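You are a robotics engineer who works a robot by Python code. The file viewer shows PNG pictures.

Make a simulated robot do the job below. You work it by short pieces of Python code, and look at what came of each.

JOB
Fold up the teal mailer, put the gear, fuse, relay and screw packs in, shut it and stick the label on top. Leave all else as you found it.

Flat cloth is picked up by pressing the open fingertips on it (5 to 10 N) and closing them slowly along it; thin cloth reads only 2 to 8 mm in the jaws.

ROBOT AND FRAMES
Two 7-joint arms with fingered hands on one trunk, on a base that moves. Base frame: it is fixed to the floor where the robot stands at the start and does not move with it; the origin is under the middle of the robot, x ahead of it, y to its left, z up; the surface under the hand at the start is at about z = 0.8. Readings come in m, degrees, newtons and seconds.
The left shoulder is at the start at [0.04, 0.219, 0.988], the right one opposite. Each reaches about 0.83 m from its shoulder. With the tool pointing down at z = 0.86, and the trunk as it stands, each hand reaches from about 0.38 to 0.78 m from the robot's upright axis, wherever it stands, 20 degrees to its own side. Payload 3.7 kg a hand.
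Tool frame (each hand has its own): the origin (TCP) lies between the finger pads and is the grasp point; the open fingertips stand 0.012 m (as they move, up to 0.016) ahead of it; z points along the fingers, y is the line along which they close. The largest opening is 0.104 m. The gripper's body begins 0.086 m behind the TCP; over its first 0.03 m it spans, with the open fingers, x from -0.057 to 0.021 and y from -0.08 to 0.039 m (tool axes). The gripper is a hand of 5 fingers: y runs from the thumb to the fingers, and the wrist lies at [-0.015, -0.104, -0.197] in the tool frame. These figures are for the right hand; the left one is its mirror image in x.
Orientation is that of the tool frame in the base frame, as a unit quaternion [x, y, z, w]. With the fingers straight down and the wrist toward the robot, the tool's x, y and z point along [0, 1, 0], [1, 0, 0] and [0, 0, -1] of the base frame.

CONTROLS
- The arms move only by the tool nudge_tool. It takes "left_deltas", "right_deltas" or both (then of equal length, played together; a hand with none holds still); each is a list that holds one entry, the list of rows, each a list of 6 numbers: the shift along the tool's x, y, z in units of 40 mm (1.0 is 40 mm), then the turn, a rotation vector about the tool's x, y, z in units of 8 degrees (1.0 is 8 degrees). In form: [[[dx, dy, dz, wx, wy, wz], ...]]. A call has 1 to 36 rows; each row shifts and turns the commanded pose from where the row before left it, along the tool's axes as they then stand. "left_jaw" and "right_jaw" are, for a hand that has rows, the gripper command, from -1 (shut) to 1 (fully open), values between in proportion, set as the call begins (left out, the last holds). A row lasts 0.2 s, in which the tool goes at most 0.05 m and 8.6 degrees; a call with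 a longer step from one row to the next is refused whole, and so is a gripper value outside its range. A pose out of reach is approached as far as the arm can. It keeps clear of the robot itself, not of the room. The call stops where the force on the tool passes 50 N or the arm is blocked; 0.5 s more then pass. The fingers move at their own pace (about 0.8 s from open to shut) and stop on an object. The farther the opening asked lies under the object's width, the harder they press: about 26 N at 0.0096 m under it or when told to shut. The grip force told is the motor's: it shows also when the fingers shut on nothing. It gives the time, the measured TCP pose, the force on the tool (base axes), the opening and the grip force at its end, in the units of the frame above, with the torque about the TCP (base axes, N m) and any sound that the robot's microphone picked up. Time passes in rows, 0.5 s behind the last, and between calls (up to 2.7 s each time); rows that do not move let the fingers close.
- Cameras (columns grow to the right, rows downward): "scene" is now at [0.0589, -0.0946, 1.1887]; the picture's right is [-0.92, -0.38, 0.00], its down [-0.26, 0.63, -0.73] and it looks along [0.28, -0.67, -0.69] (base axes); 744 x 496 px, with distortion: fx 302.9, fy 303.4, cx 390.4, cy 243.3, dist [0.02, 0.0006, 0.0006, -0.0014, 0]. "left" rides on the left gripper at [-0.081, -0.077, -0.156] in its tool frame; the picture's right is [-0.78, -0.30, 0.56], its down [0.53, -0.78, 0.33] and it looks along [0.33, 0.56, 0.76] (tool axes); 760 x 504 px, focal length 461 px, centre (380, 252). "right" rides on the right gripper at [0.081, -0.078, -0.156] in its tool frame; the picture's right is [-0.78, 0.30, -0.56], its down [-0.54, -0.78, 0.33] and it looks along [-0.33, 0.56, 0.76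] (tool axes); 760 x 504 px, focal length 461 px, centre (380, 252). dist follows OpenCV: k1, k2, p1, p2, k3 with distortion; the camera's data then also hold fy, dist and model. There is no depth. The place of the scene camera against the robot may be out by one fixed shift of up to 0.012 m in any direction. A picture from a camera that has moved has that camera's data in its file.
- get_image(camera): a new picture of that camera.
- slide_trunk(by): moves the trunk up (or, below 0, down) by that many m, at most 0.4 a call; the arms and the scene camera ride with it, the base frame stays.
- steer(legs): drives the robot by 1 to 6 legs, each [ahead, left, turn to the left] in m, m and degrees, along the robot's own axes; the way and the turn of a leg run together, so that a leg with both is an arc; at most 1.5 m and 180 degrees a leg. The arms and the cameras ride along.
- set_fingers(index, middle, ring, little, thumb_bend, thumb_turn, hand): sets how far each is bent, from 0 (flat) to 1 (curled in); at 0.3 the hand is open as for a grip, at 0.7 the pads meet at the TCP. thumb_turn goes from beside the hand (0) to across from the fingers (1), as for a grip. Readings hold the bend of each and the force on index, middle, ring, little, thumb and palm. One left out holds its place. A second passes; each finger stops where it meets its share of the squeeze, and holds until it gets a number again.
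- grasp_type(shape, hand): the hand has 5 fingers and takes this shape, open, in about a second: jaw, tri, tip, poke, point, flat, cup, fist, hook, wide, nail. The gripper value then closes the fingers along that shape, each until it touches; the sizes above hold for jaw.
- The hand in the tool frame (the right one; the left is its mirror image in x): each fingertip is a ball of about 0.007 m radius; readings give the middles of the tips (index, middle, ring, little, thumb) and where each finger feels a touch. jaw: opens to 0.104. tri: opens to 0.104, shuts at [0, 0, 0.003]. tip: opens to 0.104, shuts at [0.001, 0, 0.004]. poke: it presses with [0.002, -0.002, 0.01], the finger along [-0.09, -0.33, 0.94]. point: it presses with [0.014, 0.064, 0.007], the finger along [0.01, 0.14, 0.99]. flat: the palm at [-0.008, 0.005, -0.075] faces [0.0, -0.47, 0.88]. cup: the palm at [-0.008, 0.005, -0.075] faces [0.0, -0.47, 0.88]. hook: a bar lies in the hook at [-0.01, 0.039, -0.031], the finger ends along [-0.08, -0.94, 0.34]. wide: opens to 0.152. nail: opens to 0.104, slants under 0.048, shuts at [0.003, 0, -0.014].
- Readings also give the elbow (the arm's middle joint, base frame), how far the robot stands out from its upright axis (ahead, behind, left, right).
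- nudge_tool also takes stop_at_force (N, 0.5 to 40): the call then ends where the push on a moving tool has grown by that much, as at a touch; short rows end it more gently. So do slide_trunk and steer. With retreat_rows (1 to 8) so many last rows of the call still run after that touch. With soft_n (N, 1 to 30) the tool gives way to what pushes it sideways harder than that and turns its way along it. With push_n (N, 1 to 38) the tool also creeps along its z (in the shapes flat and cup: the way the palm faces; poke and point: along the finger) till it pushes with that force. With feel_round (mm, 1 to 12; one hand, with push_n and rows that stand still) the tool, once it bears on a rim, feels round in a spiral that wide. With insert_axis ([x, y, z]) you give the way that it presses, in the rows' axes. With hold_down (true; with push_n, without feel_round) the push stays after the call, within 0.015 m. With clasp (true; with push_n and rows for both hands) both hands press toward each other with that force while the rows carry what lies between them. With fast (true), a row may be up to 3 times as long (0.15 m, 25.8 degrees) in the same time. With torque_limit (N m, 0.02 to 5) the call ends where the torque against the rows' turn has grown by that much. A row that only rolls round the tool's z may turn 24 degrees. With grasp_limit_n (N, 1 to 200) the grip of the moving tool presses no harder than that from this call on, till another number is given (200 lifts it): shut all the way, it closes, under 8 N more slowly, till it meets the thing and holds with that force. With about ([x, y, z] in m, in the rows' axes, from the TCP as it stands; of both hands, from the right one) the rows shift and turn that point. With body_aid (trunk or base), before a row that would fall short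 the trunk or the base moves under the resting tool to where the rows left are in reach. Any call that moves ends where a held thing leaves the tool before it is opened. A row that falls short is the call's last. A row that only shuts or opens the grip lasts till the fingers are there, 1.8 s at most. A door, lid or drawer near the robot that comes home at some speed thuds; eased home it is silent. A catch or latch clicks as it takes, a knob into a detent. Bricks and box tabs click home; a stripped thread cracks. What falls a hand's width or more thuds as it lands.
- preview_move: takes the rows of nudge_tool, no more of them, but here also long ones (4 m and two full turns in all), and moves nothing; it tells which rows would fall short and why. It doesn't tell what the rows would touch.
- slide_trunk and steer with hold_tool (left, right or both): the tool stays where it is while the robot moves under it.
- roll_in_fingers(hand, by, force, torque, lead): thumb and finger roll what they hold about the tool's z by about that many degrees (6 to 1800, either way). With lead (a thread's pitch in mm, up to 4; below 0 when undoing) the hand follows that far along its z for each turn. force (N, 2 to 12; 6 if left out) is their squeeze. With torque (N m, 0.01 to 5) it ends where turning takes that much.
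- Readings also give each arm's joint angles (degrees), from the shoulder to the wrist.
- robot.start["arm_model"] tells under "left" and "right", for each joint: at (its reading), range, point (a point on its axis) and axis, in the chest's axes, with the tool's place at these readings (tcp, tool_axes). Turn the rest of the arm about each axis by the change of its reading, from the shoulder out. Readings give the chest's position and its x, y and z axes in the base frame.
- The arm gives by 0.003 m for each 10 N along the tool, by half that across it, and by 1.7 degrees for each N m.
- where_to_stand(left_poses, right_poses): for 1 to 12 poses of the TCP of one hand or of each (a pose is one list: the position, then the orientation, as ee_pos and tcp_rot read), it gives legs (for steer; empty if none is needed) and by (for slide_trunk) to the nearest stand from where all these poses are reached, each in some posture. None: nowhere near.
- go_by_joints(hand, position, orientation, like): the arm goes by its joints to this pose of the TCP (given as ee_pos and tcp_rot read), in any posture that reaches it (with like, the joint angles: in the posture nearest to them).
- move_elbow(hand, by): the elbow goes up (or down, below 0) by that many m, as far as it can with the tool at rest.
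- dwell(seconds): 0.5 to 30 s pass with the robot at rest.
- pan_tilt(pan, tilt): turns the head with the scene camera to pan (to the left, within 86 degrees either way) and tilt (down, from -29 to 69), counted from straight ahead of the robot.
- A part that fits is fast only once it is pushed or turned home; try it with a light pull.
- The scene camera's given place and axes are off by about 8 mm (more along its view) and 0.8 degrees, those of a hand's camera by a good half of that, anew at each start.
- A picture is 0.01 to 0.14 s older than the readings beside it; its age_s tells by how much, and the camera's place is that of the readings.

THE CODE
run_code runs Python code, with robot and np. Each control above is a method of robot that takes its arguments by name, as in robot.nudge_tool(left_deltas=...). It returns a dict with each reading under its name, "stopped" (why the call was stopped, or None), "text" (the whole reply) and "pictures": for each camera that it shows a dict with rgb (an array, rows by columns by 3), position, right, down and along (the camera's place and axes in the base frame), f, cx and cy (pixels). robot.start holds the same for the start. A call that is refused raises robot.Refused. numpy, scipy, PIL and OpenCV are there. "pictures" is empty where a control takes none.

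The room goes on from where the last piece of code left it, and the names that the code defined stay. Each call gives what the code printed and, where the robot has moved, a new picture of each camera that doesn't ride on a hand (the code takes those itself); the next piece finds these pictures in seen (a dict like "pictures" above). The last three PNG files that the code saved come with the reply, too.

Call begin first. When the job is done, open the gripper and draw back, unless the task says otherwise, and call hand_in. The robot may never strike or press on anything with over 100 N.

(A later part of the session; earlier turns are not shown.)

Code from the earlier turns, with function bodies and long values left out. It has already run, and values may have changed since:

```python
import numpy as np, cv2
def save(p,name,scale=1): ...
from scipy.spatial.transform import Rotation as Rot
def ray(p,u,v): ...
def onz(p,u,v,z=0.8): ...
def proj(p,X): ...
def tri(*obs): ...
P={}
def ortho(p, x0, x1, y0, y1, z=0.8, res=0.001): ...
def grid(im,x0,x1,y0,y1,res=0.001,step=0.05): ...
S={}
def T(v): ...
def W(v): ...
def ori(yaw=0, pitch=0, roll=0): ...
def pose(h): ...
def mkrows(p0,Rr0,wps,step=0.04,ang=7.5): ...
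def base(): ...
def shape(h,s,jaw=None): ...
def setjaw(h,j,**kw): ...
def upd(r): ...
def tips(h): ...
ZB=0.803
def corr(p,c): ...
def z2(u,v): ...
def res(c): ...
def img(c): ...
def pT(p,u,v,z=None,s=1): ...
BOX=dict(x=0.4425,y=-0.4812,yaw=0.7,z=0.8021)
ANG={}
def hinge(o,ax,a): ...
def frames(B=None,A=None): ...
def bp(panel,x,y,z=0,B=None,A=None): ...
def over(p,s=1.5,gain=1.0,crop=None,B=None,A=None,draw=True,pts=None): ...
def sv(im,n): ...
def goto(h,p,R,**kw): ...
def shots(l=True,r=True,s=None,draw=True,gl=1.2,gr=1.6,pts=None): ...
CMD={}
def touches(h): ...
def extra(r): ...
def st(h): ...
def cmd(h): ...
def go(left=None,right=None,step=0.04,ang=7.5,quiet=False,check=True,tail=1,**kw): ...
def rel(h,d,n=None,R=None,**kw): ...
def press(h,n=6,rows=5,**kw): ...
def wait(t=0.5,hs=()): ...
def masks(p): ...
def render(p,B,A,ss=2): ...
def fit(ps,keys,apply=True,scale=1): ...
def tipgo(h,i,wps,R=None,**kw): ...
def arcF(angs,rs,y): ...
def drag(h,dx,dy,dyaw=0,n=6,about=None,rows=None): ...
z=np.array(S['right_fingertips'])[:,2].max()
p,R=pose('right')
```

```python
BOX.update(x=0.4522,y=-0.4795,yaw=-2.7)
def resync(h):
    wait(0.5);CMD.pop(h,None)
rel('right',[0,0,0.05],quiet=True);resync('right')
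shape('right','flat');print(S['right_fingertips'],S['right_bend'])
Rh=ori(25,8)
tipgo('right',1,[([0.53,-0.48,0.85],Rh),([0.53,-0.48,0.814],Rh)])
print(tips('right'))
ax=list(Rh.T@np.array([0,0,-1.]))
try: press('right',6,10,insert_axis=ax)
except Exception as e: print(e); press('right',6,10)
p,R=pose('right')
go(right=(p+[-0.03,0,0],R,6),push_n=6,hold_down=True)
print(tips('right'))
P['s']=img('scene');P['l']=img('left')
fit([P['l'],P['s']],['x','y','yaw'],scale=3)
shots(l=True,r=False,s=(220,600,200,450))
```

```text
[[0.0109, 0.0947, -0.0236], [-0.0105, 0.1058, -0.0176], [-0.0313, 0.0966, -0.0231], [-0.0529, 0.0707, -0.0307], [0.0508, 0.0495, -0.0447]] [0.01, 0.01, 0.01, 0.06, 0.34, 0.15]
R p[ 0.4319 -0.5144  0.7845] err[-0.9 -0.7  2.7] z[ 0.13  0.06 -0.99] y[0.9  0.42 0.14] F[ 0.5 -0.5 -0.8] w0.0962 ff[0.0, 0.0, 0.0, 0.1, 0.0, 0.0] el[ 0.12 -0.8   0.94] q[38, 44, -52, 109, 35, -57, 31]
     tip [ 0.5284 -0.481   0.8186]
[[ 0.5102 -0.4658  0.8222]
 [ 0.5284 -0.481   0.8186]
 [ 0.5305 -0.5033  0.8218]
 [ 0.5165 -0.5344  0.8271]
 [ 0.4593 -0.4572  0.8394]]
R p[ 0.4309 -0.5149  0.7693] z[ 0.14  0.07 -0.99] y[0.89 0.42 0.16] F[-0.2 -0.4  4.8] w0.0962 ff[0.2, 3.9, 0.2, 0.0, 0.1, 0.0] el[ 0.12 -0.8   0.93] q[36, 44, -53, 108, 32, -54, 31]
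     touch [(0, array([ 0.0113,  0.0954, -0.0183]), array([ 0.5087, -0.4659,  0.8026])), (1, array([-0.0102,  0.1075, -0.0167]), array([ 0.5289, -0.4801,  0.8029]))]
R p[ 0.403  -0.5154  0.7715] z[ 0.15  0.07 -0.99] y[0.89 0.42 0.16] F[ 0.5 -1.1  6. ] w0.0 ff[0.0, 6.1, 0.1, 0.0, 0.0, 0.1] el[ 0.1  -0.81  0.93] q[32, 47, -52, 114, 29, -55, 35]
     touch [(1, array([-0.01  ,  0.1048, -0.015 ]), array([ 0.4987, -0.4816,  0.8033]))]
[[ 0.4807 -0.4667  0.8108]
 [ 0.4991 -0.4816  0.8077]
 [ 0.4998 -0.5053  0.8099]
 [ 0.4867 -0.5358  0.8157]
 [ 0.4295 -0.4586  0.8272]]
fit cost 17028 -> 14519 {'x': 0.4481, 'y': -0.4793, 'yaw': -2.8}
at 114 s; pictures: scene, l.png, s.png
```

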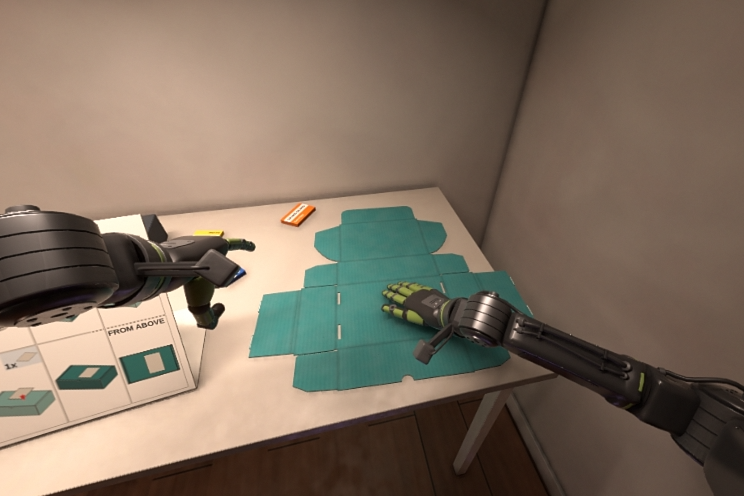

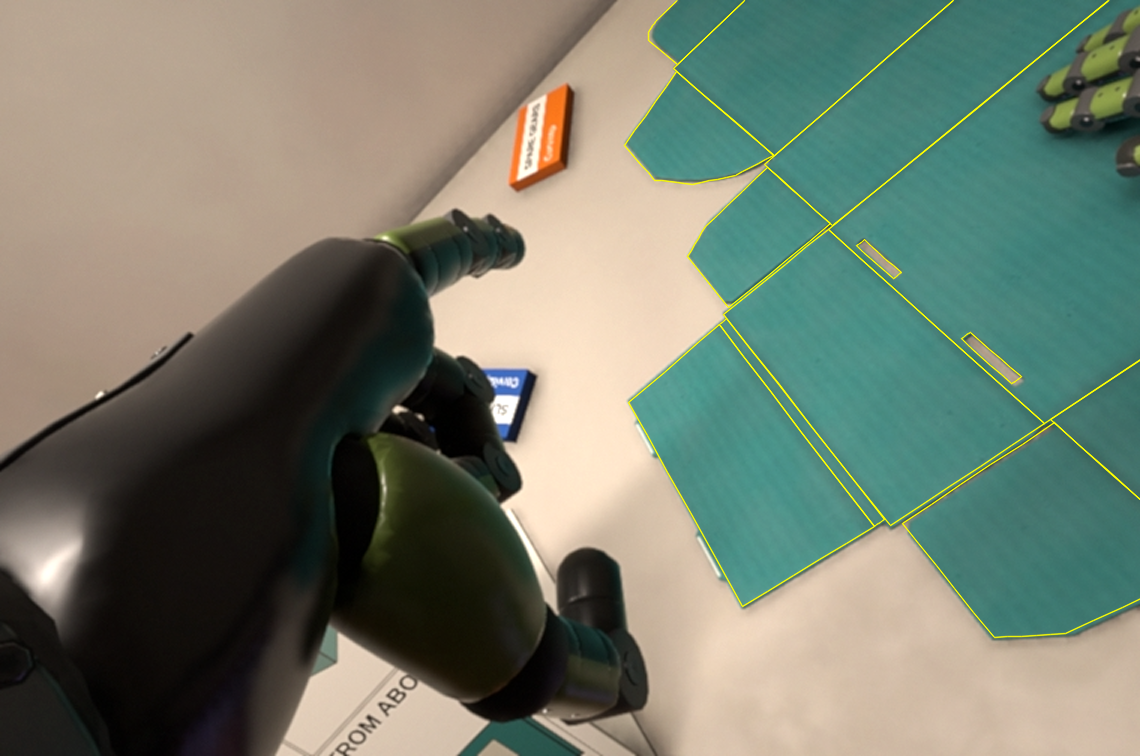

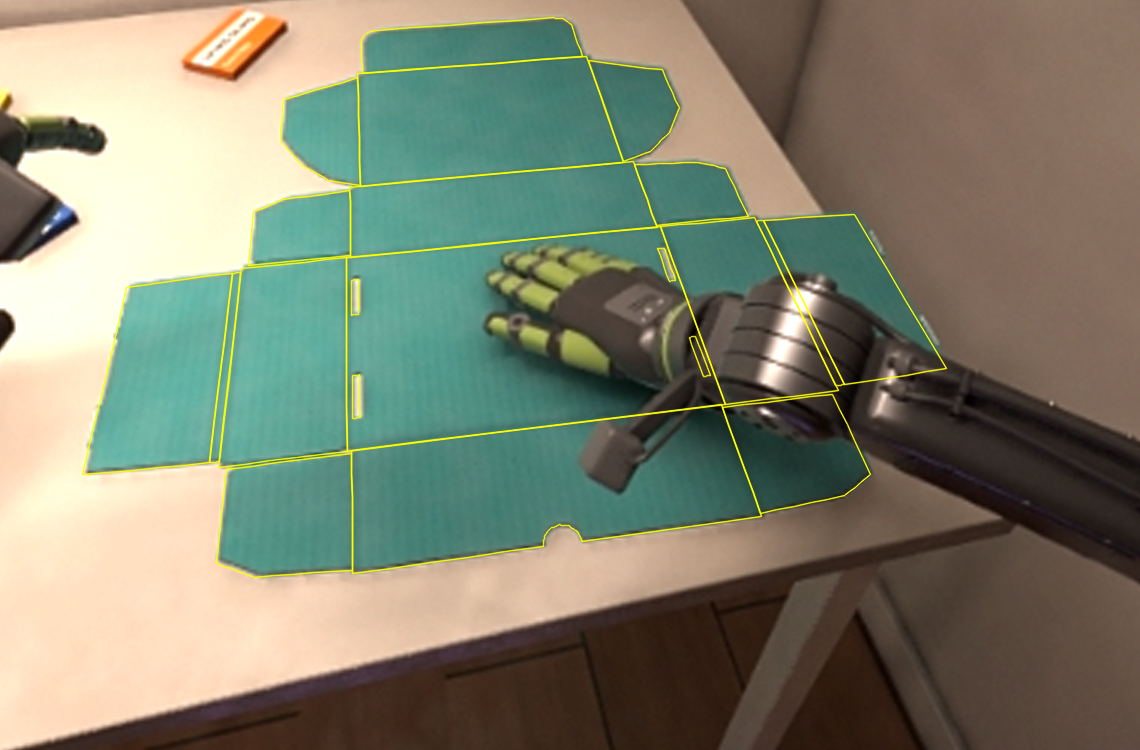

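```python
rel('right',[0,0,0.07],quiet=True);resync('right');resync('left')
shape('right','poke');shape('left','poke')
print(S['right_fingertips'][0],S['left_fingertips'][0])
eL=bp('IL',0.0765,0.245);eR=bp('IR',0.0765,-0.235);print(eL,eR)
tipgo('right',0,[([eR[0]+0.02,eR[1],0.88],ori(15,0)),([eR[0]+0.02,eR[1],0.825],None)])
tipgo('left',0,[([eL[0]+0.02,eL[1],0.90],ori(0,0)),([eL[0]+0.02,eL[1],0.825],None)])
press('left',2,10);press('right',2,10)
print(tips('left')[0],tips('right')[0])
shots(s=(180,600,200,450),draw=False)
```

```text
[0.0015, 0.0004, 0.0033] [-0.0002, 0.0071, 0.0043]
[ 0.5366 -0.2384  0.8021] [ 0.513  -0.7178  0.8021]
R p[ 0.5338 -0.7203  0.8276] err[ 0.9 -1.  -0.7] z[ 0.  0. -1.] y[0.97 0.26 0.  ] F[-0.9 -0.1 -0.4] w0.0 ff[0.0, 0.1, 0.1, 0.1, 0.0, 0.0] el[ 0.15 -0.82  1.  ] q[53, 49, -45, 74, 63, -60, 0]
     tip [ 0.5339 -0.7187  0.8243]
L p[ 0.5575 -0.2396  0.8284] err[ 2.  -3.6  0.4] z[ 0.01 -0.   -1.  ] y[ 1.   -0.01  0.01] F[1.1 0.  0. ] w0.0001 ff[0.0, 0.0, 0.0, 0.0, 0.0, 0.1] el[ 0.24 -0.02  1.05] q[75, 28, -83, 76, 47, -63, 55]
     tip [ 0.5586 -0.242   0.8254]
L p[ 0.5518 -0.2383  0.8197] z[ 0.01  0.   -1.  ] y[ 1.   -0.01  0.01] F[-0.  -0.4  0.3] w0.0001 ff[0.0, 0.0, 0.1, 0.1, 0.1, 0.1] el[ 0.23 -0.02  1.04] q[74, 28, -83, 77, 46, -62, 56]
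R p[ 0.5311 -0.7218  0.8179] z[ 0.  0. -1.] y[0.97 0.26 0.  ] F[-0.  -1.  -0.9] w0.0 ff[0.0, 0.0, 0.1, 0.0, 0.0, 0.0] el[ 0.14 -0.82  0.99] q[51, 49, -45, 75, 63, -59, 0]
[ 0.5517 -0.2402  0.8106] [ 0.5311 -0.7202  0.8146]
at 128 s; pictures: scene, l.png, r.png, s.png
```

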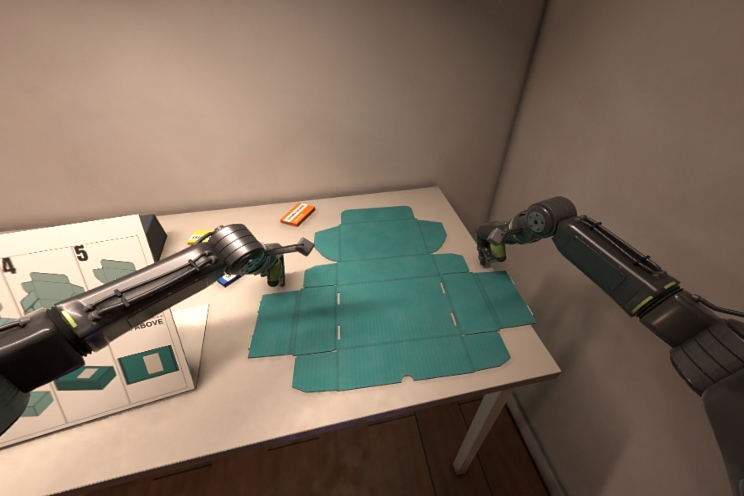

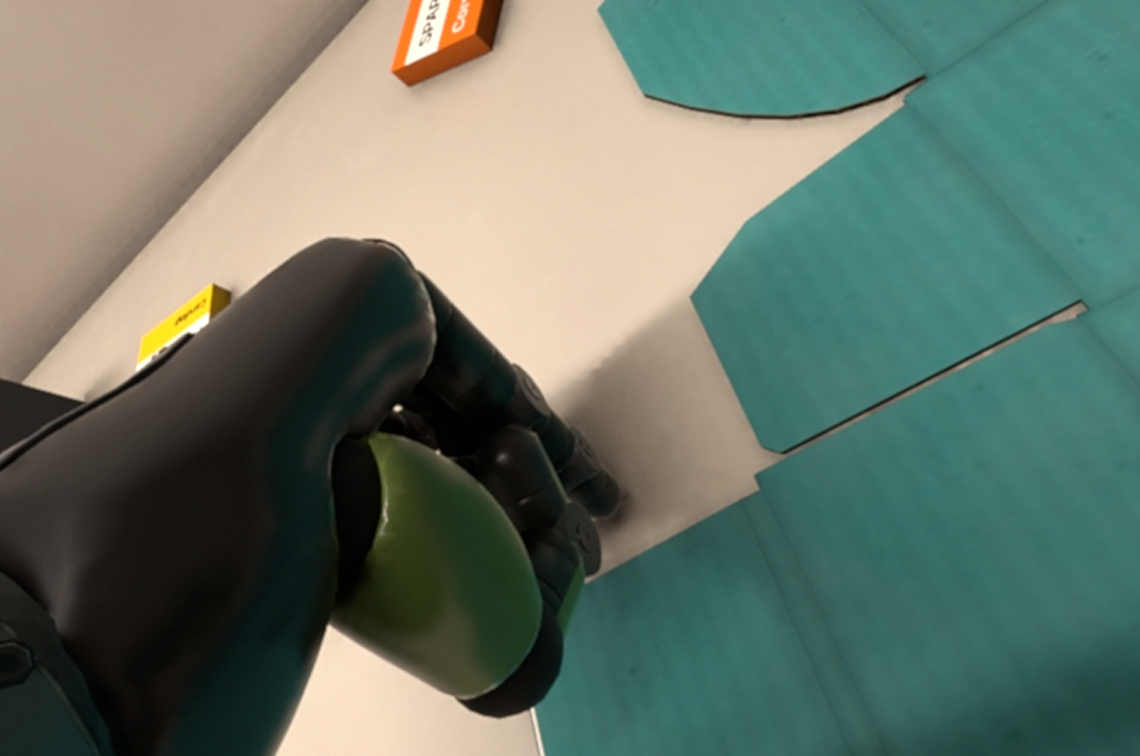

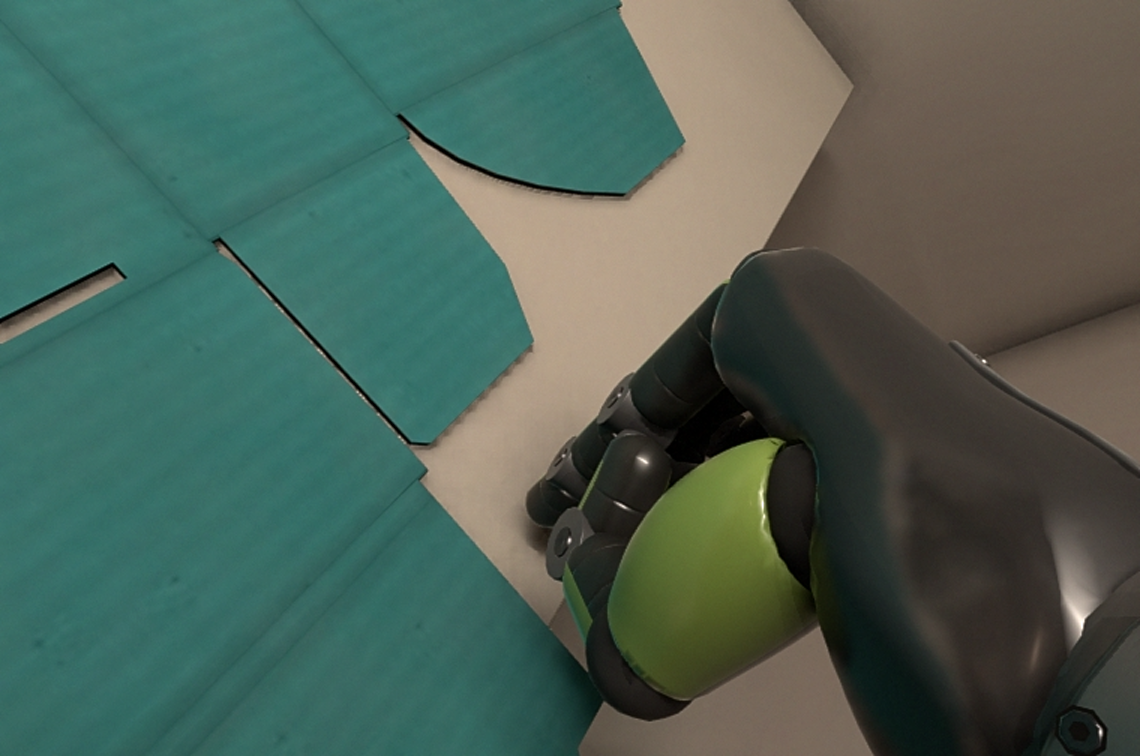

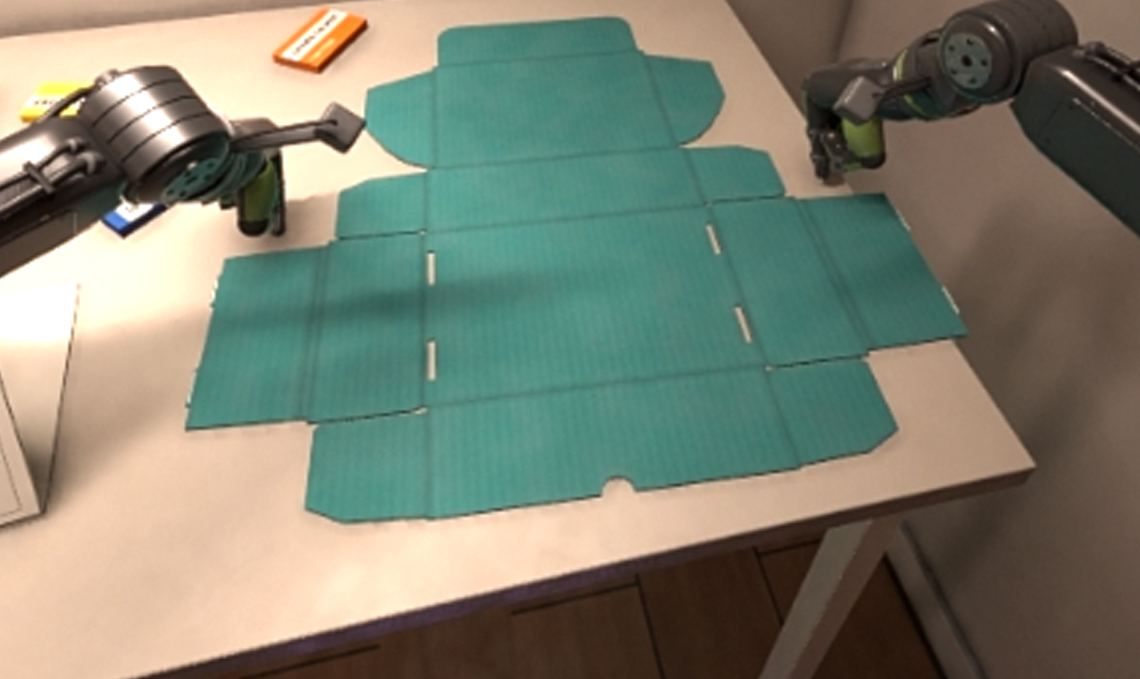

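```python
print(S['right_fingertips'][0],S['left_fingertips'][0])
press('left',3,8);press('right',3,12)
print(tips('left')[0],tips('right')[0])
pl,Rl=pose('left');pr,Rr=pose('right')
go(left=(pl+[-0.05,0,0],Rl,10),right=(pr+[-0.035,0,0],Rr,10),push_n=3)
P['s']=img('scene');P['l']=img('left');P['r']=img('right')
BOX.update(x=0.42,yaw=-0.5)
fit([P['l'],P['s'],P['r']],['x','y','yaw'],scale=4)
shots(s=(180,600,200,450))
```

```text
[0.0015, 0.0004, 0.0033] [-0.0024, 0.0011, 0.003]
L p[ 0.5486 -0.2373  0.8104] z[ 0.01 -0.   -1.  ] y[ 1.   -0.01  0.01] F[ 0.4 -1.3  2.9] w0.0001 ff[3.2, 0.1, 0.0, 0.0, 0.0, 0.0] el[ 0.23 -0.02  1.03] q[73, 28, -83, 77, 45, -62, 57]
     touch [(0, array([-0.0048,  0.0045,  0.0111]), array([ 0.5531, -0.2421,  0.7993]))]
R p[ 0.5286 -0.7239  0.8114] z[ 0.01  0.01 -1.  ] y[0.97 0.26 0.01] F[-0.2  0.9  4.6] w0.0 ff[4.7, 0.0, 0.1, 0.0, 0.0, 0.1] el[ 0.14 -0.82  0.99] q[50, 49, -45, 74, 63, -58, 0]
     touch [(0, array([0.0051, 0.0025, 0.0108]), array([ 0.5298, -0.7182,  0.8006]))]
[ 0.5497 -0.2387  0.8079] [ 0.5286 -0.7223  0.8081]
L p[ 0.5006 -0.2379  0.8113] z[ 0. -0. -1.] y[ 1.   -0.01  0.  ] F[0.5 0.5 2.1] w0.0001 ff[1.8, 0.0, 0.1, 0.0, 0.0, 0.0] el[0.22 0.01 1.03] q[71, 34, -83, 92, 41, -67, 64]
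     touch [(0, array([-0.0019, -0.0011,  0.0092]), array([ 0.4996, -0.2398,  0.8021]))]
R p[ 0.4941 -0.7224  0.8102] z[ 0.  0. -1.] y[0.97 0.26 0.01] F[-0.1 -0.1 -0.6] w0.0 ff[0.2, 0.0, 0.0, 0.0, 0.0, 0.0] el[ 0.11 -0.84  1.  ] q[45, 55, -44, 85, 63, -57, 5]
fit cost 31134 -> 20605 {'x': 0.4195, 'y': -0.4816, 'yaw': -1.5}
at 135 s; pictures: scene, l.png, r.png, s.png
```

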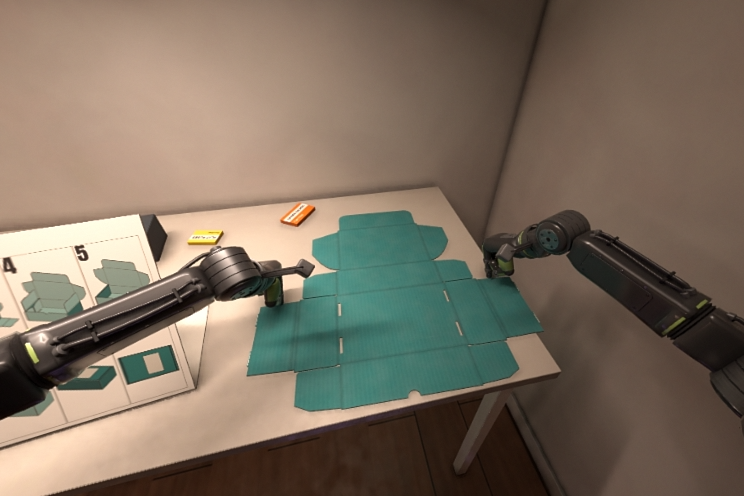

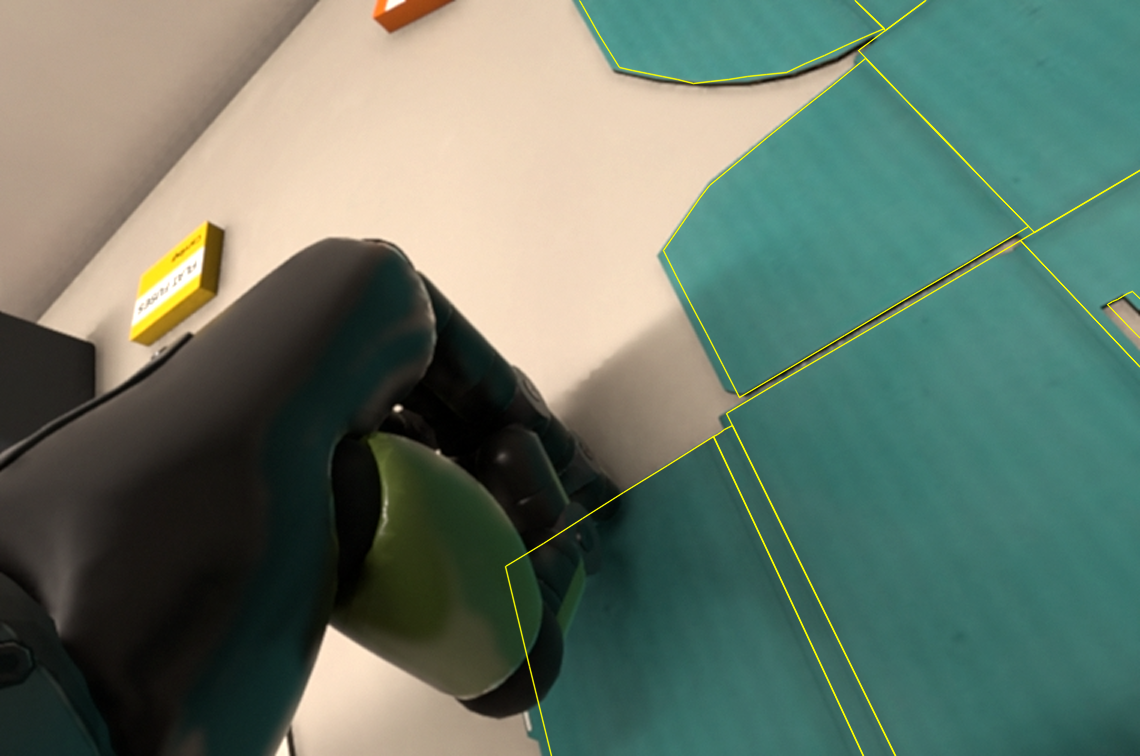

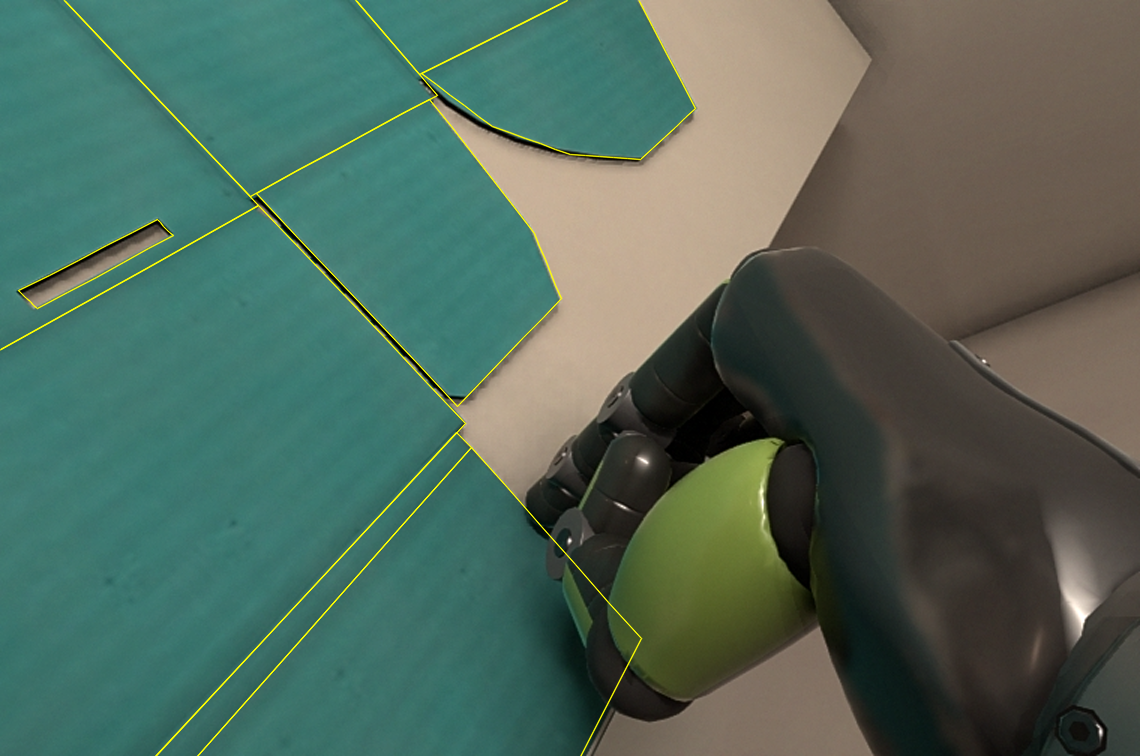

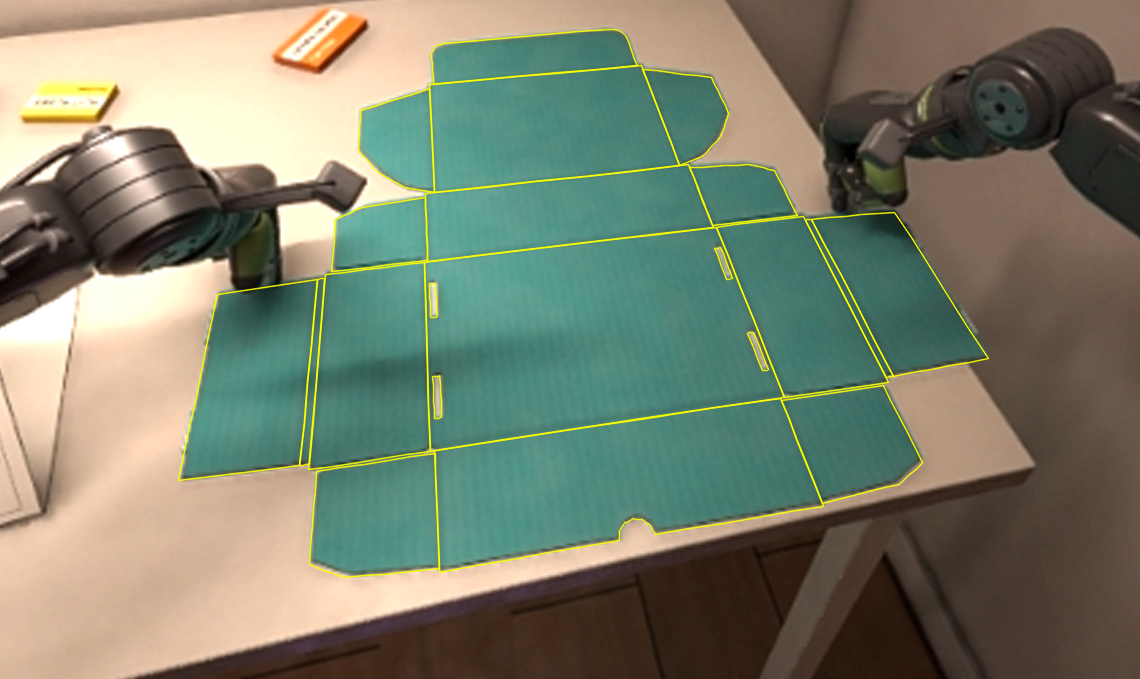

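```python
ZT=0.8005
pl,Rl=pose('left');pr,Rr=pose('right')
go(left=[(pl+[0.004,0,0.005],Rl,2),(pl+[0.014,0,0.003],Rl,2),(pl+[0.014,0,-0.001],Rl,2)],quiet=True)
press('left',3,4);press('right',3,4)
pl,Rl=pose('left');pr,Rr=pose('right')
go(left=(pl+[-0.066,0,0],Rl,16),right=(pr+[-0.044,0,0],Rr,16),push_n=3)
P['s']=img('scene');P['l']=img('left');P['r']=img('right')
BOX.update(x=0.372,yaw=0)
fit([P['l'],P['s'],P['r']],['x','y','yaw'],scale=4)
shots(s=(180,600,200,450))
```

```text
L p[ 0.5132 -0.2384  0.8087] z[ 0.01 -0.   -1.  ] y[ 1.   -0.01  0.01] F[ 0.2 -1.1  5. ] w0.0001 ff[3.8, 0.0, 0.0, 0.1, 0.0, 0.0] el[0.22 0.   1.03] q[71, 33, -82, 88, 42, -66, 62]
     touch [(0, array([-0.0049,  0.0019,  0.0097]), array([ 0.5152, -0.2433,  0.799 ]))]
R p[ 0.4941 -0.7222  0.8101] z[ 0.01  0.01 -1.  ] y[0.97 0.26 0.01] F[0.5 0.4 3.8] w0.0 ff[3.8, 0.0, 0.1, 0.0, 0.0, 0.1] el[ 0.11 -0.84  0.99] q[45, 55, -44, 85, 63, -57, 5]
     touch [(0, array([0.0045, 0.0039, 0.0101]), array([ 0.4968, -0.7168,  0.8   ]))]
L p[ 0.4486 -0.2376  0.812 ] z[ 0. -0. -1.] y[ 1.   -0.01  0.  ] F[-1.2 -1.   2.5] w0.0001 ff[2.4, 0.0, 0.0, 0.0, 0.1, 0.1] el[0.2  0.03 1.02] q[68, 39, -82, 104, 37, -73, 69]
     touch [(0, array([-0.0026,  0.0002,  0.0087]), array([ 0.4488, -0.2402,  0.8033]))]
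R p[ 0.4494 -0.7228  0.8108] z[ 0.  0. -1.] y[0.97 0.26 0.01] F[0.3 0.4 3. ] w0.0 ff[3.1, 0.0, 0.1, 0.1, 0.0, 0.0] el[ 0.07 -0.87  1.01] q[38, 63, -42, 96, 62, -55, 11]
     touch [(0, array([0.0044, 0.0004, 0.0089]), array([ 0.4487, -0.7184,  0.8019]))]
fit cost 21998 -> 15256 {'x': 0.3728, 'y': -0.4809, 'yaw': -1.3}
at 143 s; pictures: scene, l.png, r.png, s.png
```

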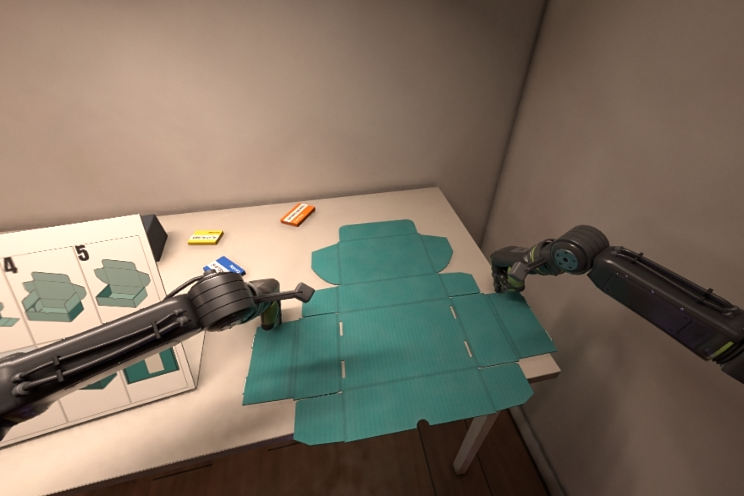

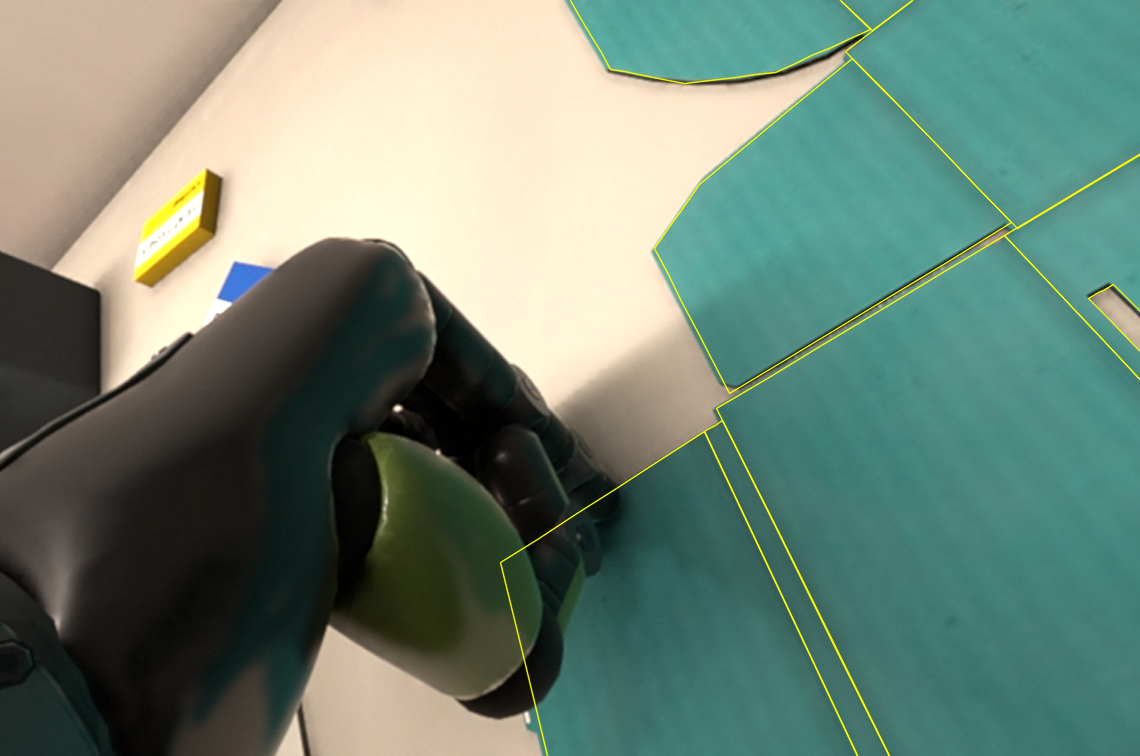

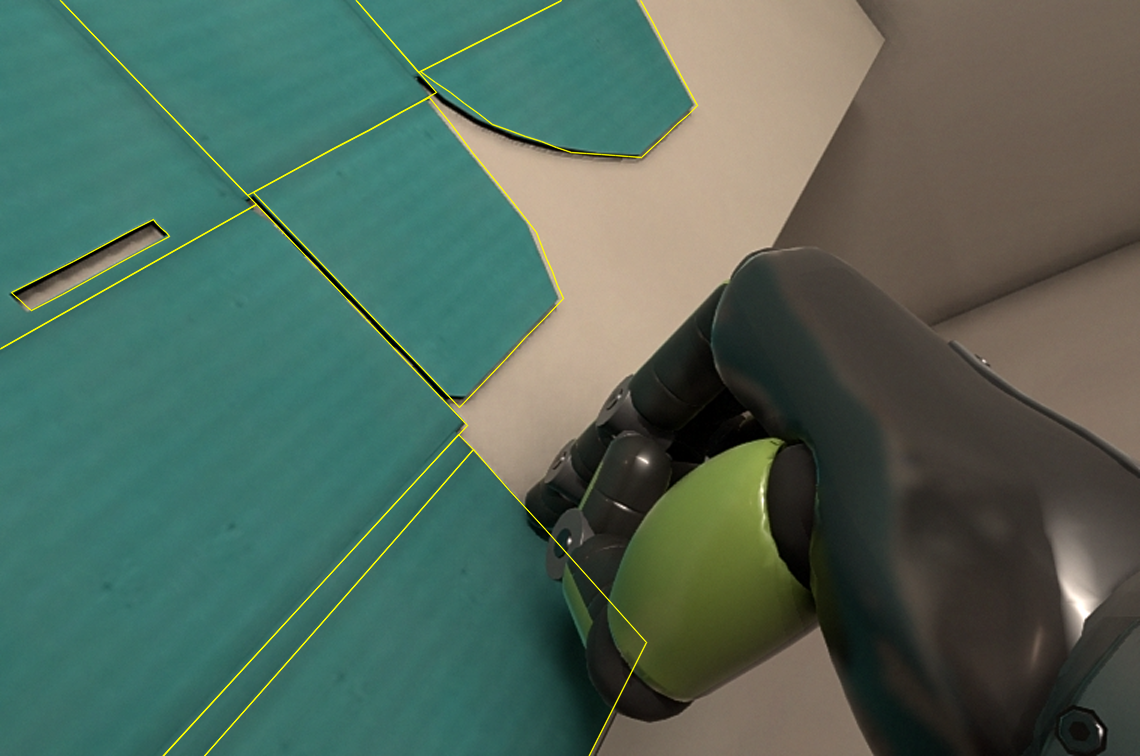

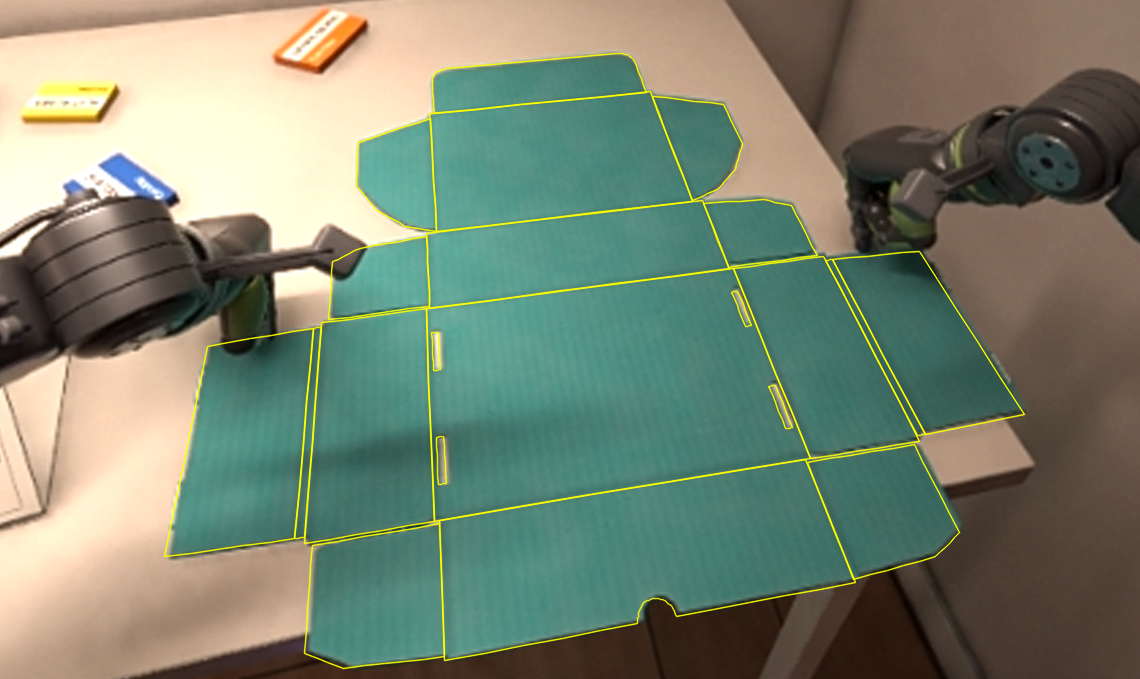

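```python
pl,Rl=pose('left');pr,Rr=pose('right')
go(left=[(pl+[0.004,0,0.02],Rl,2),([0.44,-0.27,0.93],Rl)],right=[(pr+[0.004,0,0.02],Rr,2),([0.46,-0.62,0.93],ori(40,0))],quiet=True)
r=upd(robot.steer(legs=[[-0.13,0,0]]));extra(r);base();CMD.clear()
shape('right','tip',0.9);shape('left','nail',-0.3)
upd(robot.set_fingers(index=0.15,hand='left'))
wait(1)
goto('right',[0.42,-0.535,0.86],ori(65,0))
goto('right',[0.42,-0.535,0.817],ori(65,0))
press('right',10,8)
print(S['left_fingertips'])
upd(robot.pan_tilt(pan=-10,tilt=40))
Rl=ori(0,10)
tipgo('left',4,[([0.185,-0.39,0.88],Rl),([0.185,-0.39,0.785],Rl)])
print(tips('left'))
shots(s=(220,560,180,400))
```

```text
base [-0.2135 -0.3804] 0.6999999999999993 chest z 1.1195 [0.595, 0.37, 0.451, 0.539]
R p[ 0.4202 -0.5365  0.8604] err[ 0.2 -1.5  0.4] z[ 0.  0. -1.] y[0.42 0.91 0.  ] F[-0.6  0.5  0. ] w0.0946 ff[0.1, 0.0, 0.0, 0.0, 0.0, 0.1] el[ 0.11 -0.71  1.01] q[66, 26, -48, 55, 81, -75, -48]
R p[ 0.4182 -0.5351  0.8178] err[-1.8 -0.1  0.8] z[-0.  0. -1.] y[0.42 0.91 0.  ] F[ 0.2 -0.9  0.7] w0.0946 ff[0.1, 0.1, 0.0, 0.0, 0.0, 0.0] el[ 0.1  -0.71  1.  ] q[63, 24, -48, 53, 80, -72, -51]
R p[ 0.4185 -0.5345  0.8108] z[ 0.  0. -1.] y[0.42 0.91 0.  ] F[ 0.4 -2.2 10.3] w0.1003 ff[4.3, 0.0, 0.1, 0.0, 6.1, 0.1] el[ 0.1  -0.71  1.  ] q[62, 24, -48, 52, 80, -71, -52]
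     touch [(0, array([0.    , 0.0561, 0.0078]), array([ 0.4421, -0.4835,  0.8032])), (4, array([ 0.0002, -0.0576,  0.0076]), array([ 0.3942, -0.5866,  0.803 ]))]
[[-0.0086, 0.077, -0.0054], [0.0091, -0.0045, -0.0464], [0.0245, -0.0068, -0.0563], [0.0359, -0.0082, -0.0624], [-0.0006, -0.026, -0.015]]
L p[ 0.2121 -0.3891  0.7785] err[-1.1  0.3  3.8] z[ 0.19  0.   -0.98] y[0.98 0.   0.19] F[-1.4  1.   4.1] w0.0974 ff[1.9, 3.4, 0.0, 0.0, 0.0, 0.1] el[ 0.1  -0.09  0.98] q[64, 16, -98, 114, 14, -95, 99]
     touch [(0, array([-0.0105,  0.0845, -0.008 ]), array([ 0.2936, -0.3996,  0.8024])), (1, array([ 0.0102,  0.0042, -0.0245]), array([ 0.2116, -0.3789,  0.8034]))]
     tip [ 0.1837 -0.3897  0.7883]
[[ 0.2935 -0.3989  0.808 ]
 [ 0.1993 -0.38    0.8247]
 [ 0.1948 -0.3646  0.8325]
 [ 0.1922 -0.3532  0.8382]
 [ 0.1837 -0.3897  0.7883]]
at 165 s; pictures: scene, l.png, r.png, s.png
```

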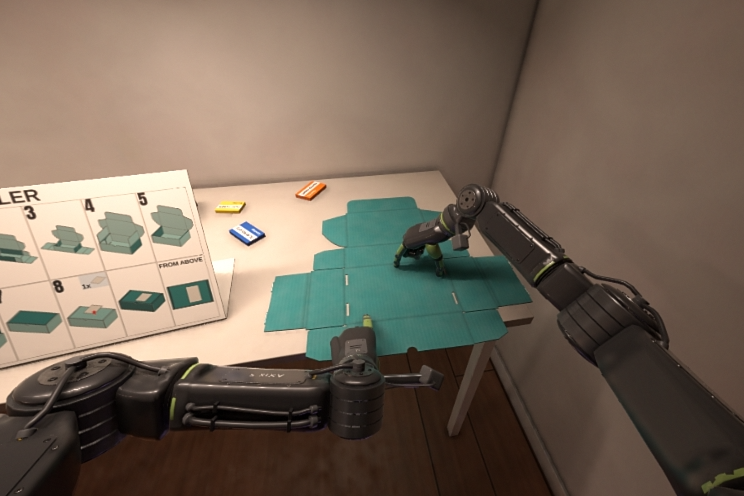

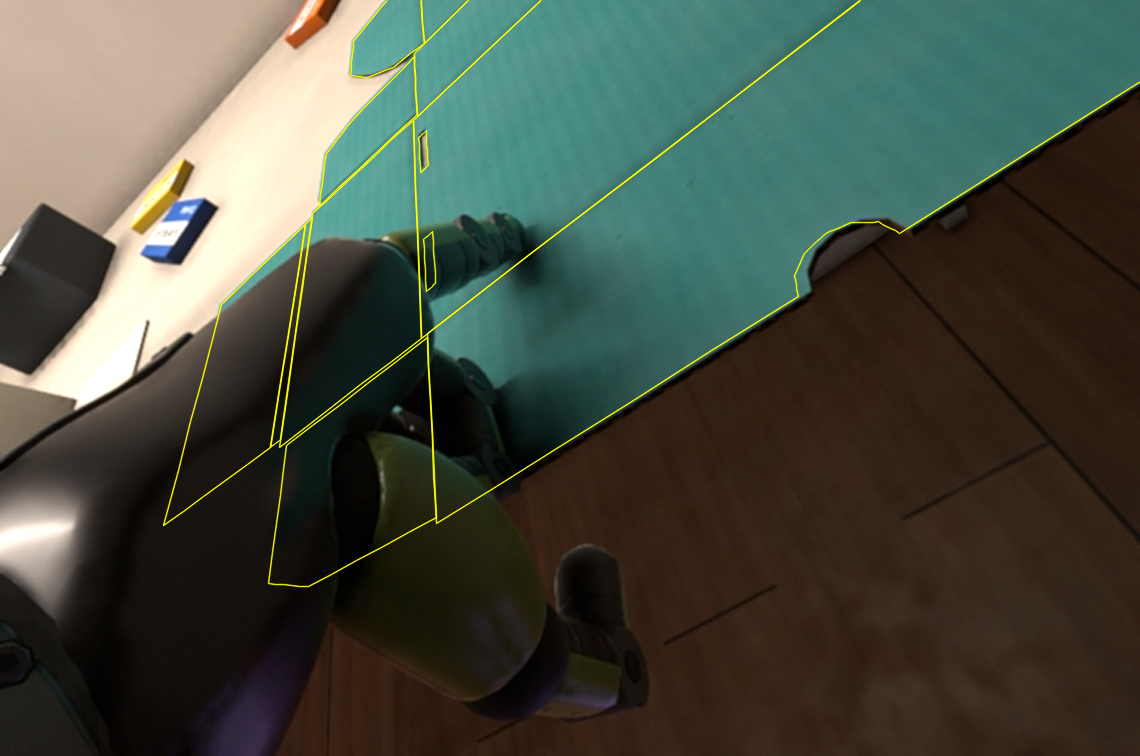

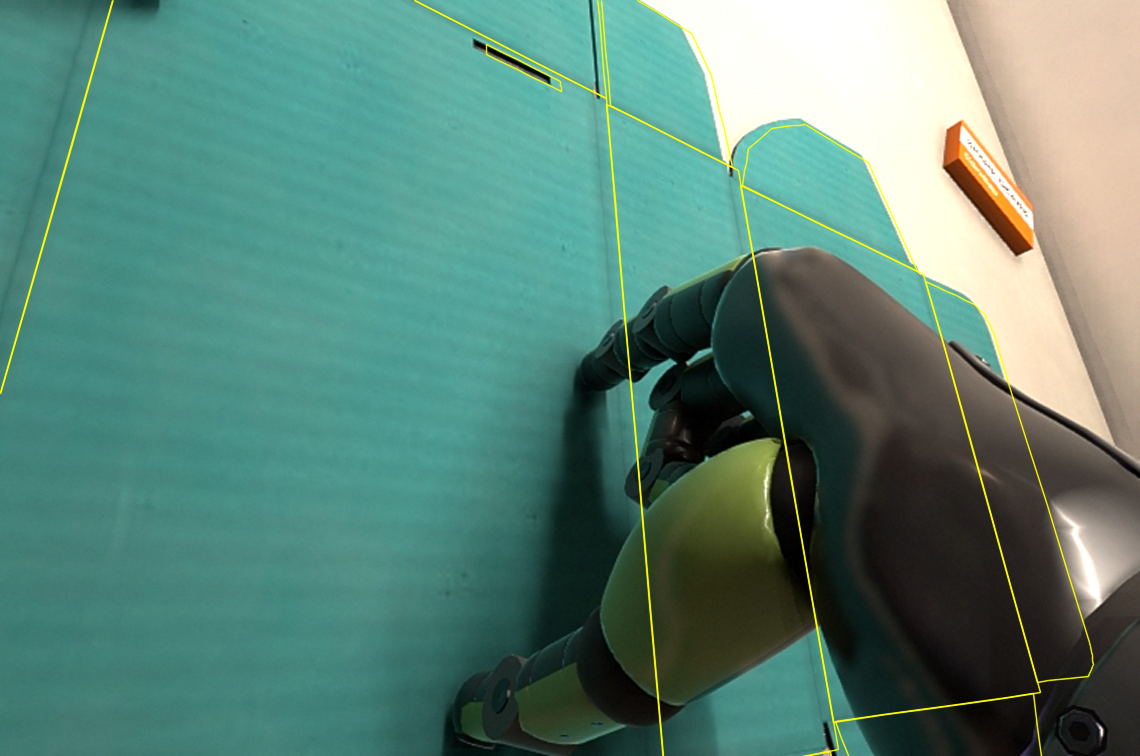

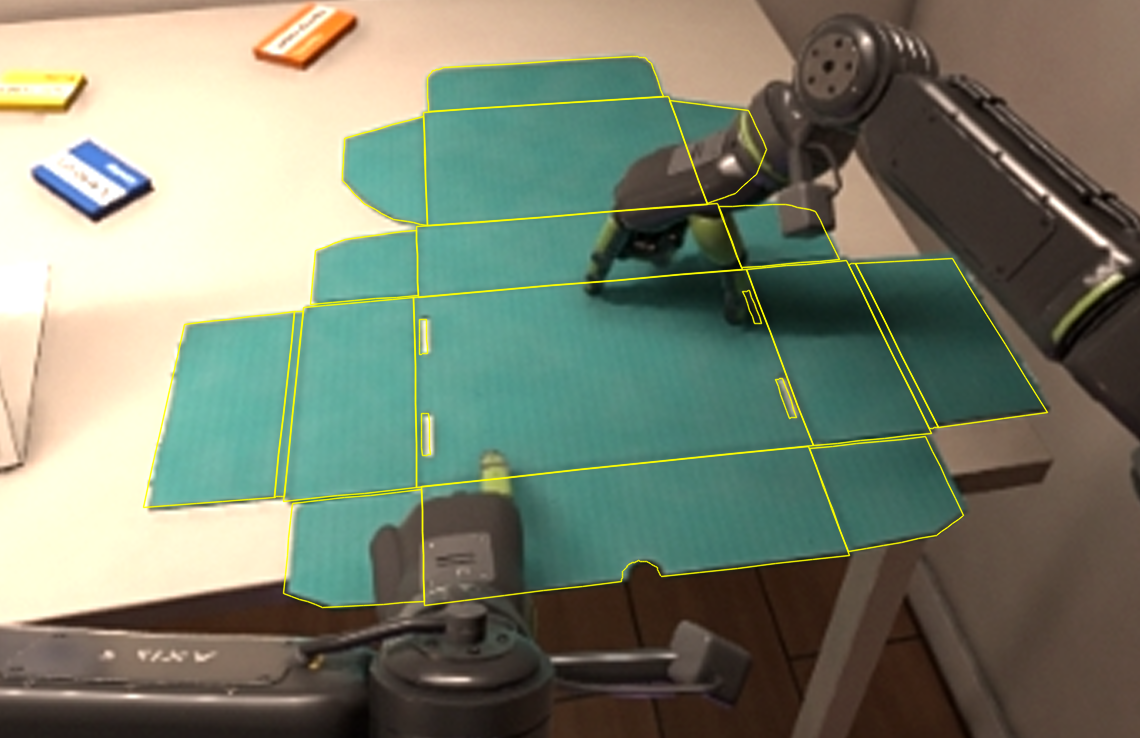

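```python
rel('left',[-0.01,0,0.05],quiet=True)
upd(robot.set_fingers(index=0.12,middle=0.12,ring=0.12,little=0.15,hand='left'));resync('left')
print(S['left_fingertips'])
Rl=ori(0,20)
tipgo('left',4,[([0.185,-0.39,0.83],Rl),([0.185,-0.39,0.789],Rl)])
print(tips('left'))
tipgo('left',4,[([0.224,-0.39,0.789],Rl,6)])
shots(s=(220,560,180,400),r=False,draw=False)
```

```text
[[-0.0093, 0.0826, -0.0098], [0.0098, 0.0442, -0.0078], [0.0281, 0.0326, -0.013], [0.0401, 0.0245, -0.0255], [-0.0017, -0.0263, -0.0155]]
L p[ 0.2148 -0.3891  0.7834] err[-0.2 -0.8 -0. ] z[ 0.35 -0.   -0.94] y[ 0.94 -0.    0.35] F[-0.1  0.6 -0.2] w0.0938 ff[0.1, 0.0, 0.0, 0.0, 0.1, 0.1] el[ 0.1  -0.09  0.98] q[63, 15, -103, 115, 2, -98, 103]
     tip [ 0.1848 -0.3907  0.7889]
[[ 0.2887 -0.3976  0.8223]
 [ 0.292  -0.3778  0.8152]
 [ 0.2809 -0.3594  0.8151]
 [ 0.2606 -0.3439  0.8219]
 [ 0.1848 -0.3907  0.7889]]
L p[ 0.254  -0.3895  0.783 ] err[-0.  -1.2 -0.4] z[ 0.34 -0.   -0.94] y[0.94 0.   0.34] F[-0.5  0.9 -0.9] w0.0947 ff[0.0, 0.0, 0.0, 0.1, 0.1, 0.0] el[ 0.11 -0.09  0.98] q[65, 16, -102, 109, 5, -92, 101]
     tip [ 0.224  -0.3912  0.7886]
at 177 s; pictures: scene, l.png, s.png
```

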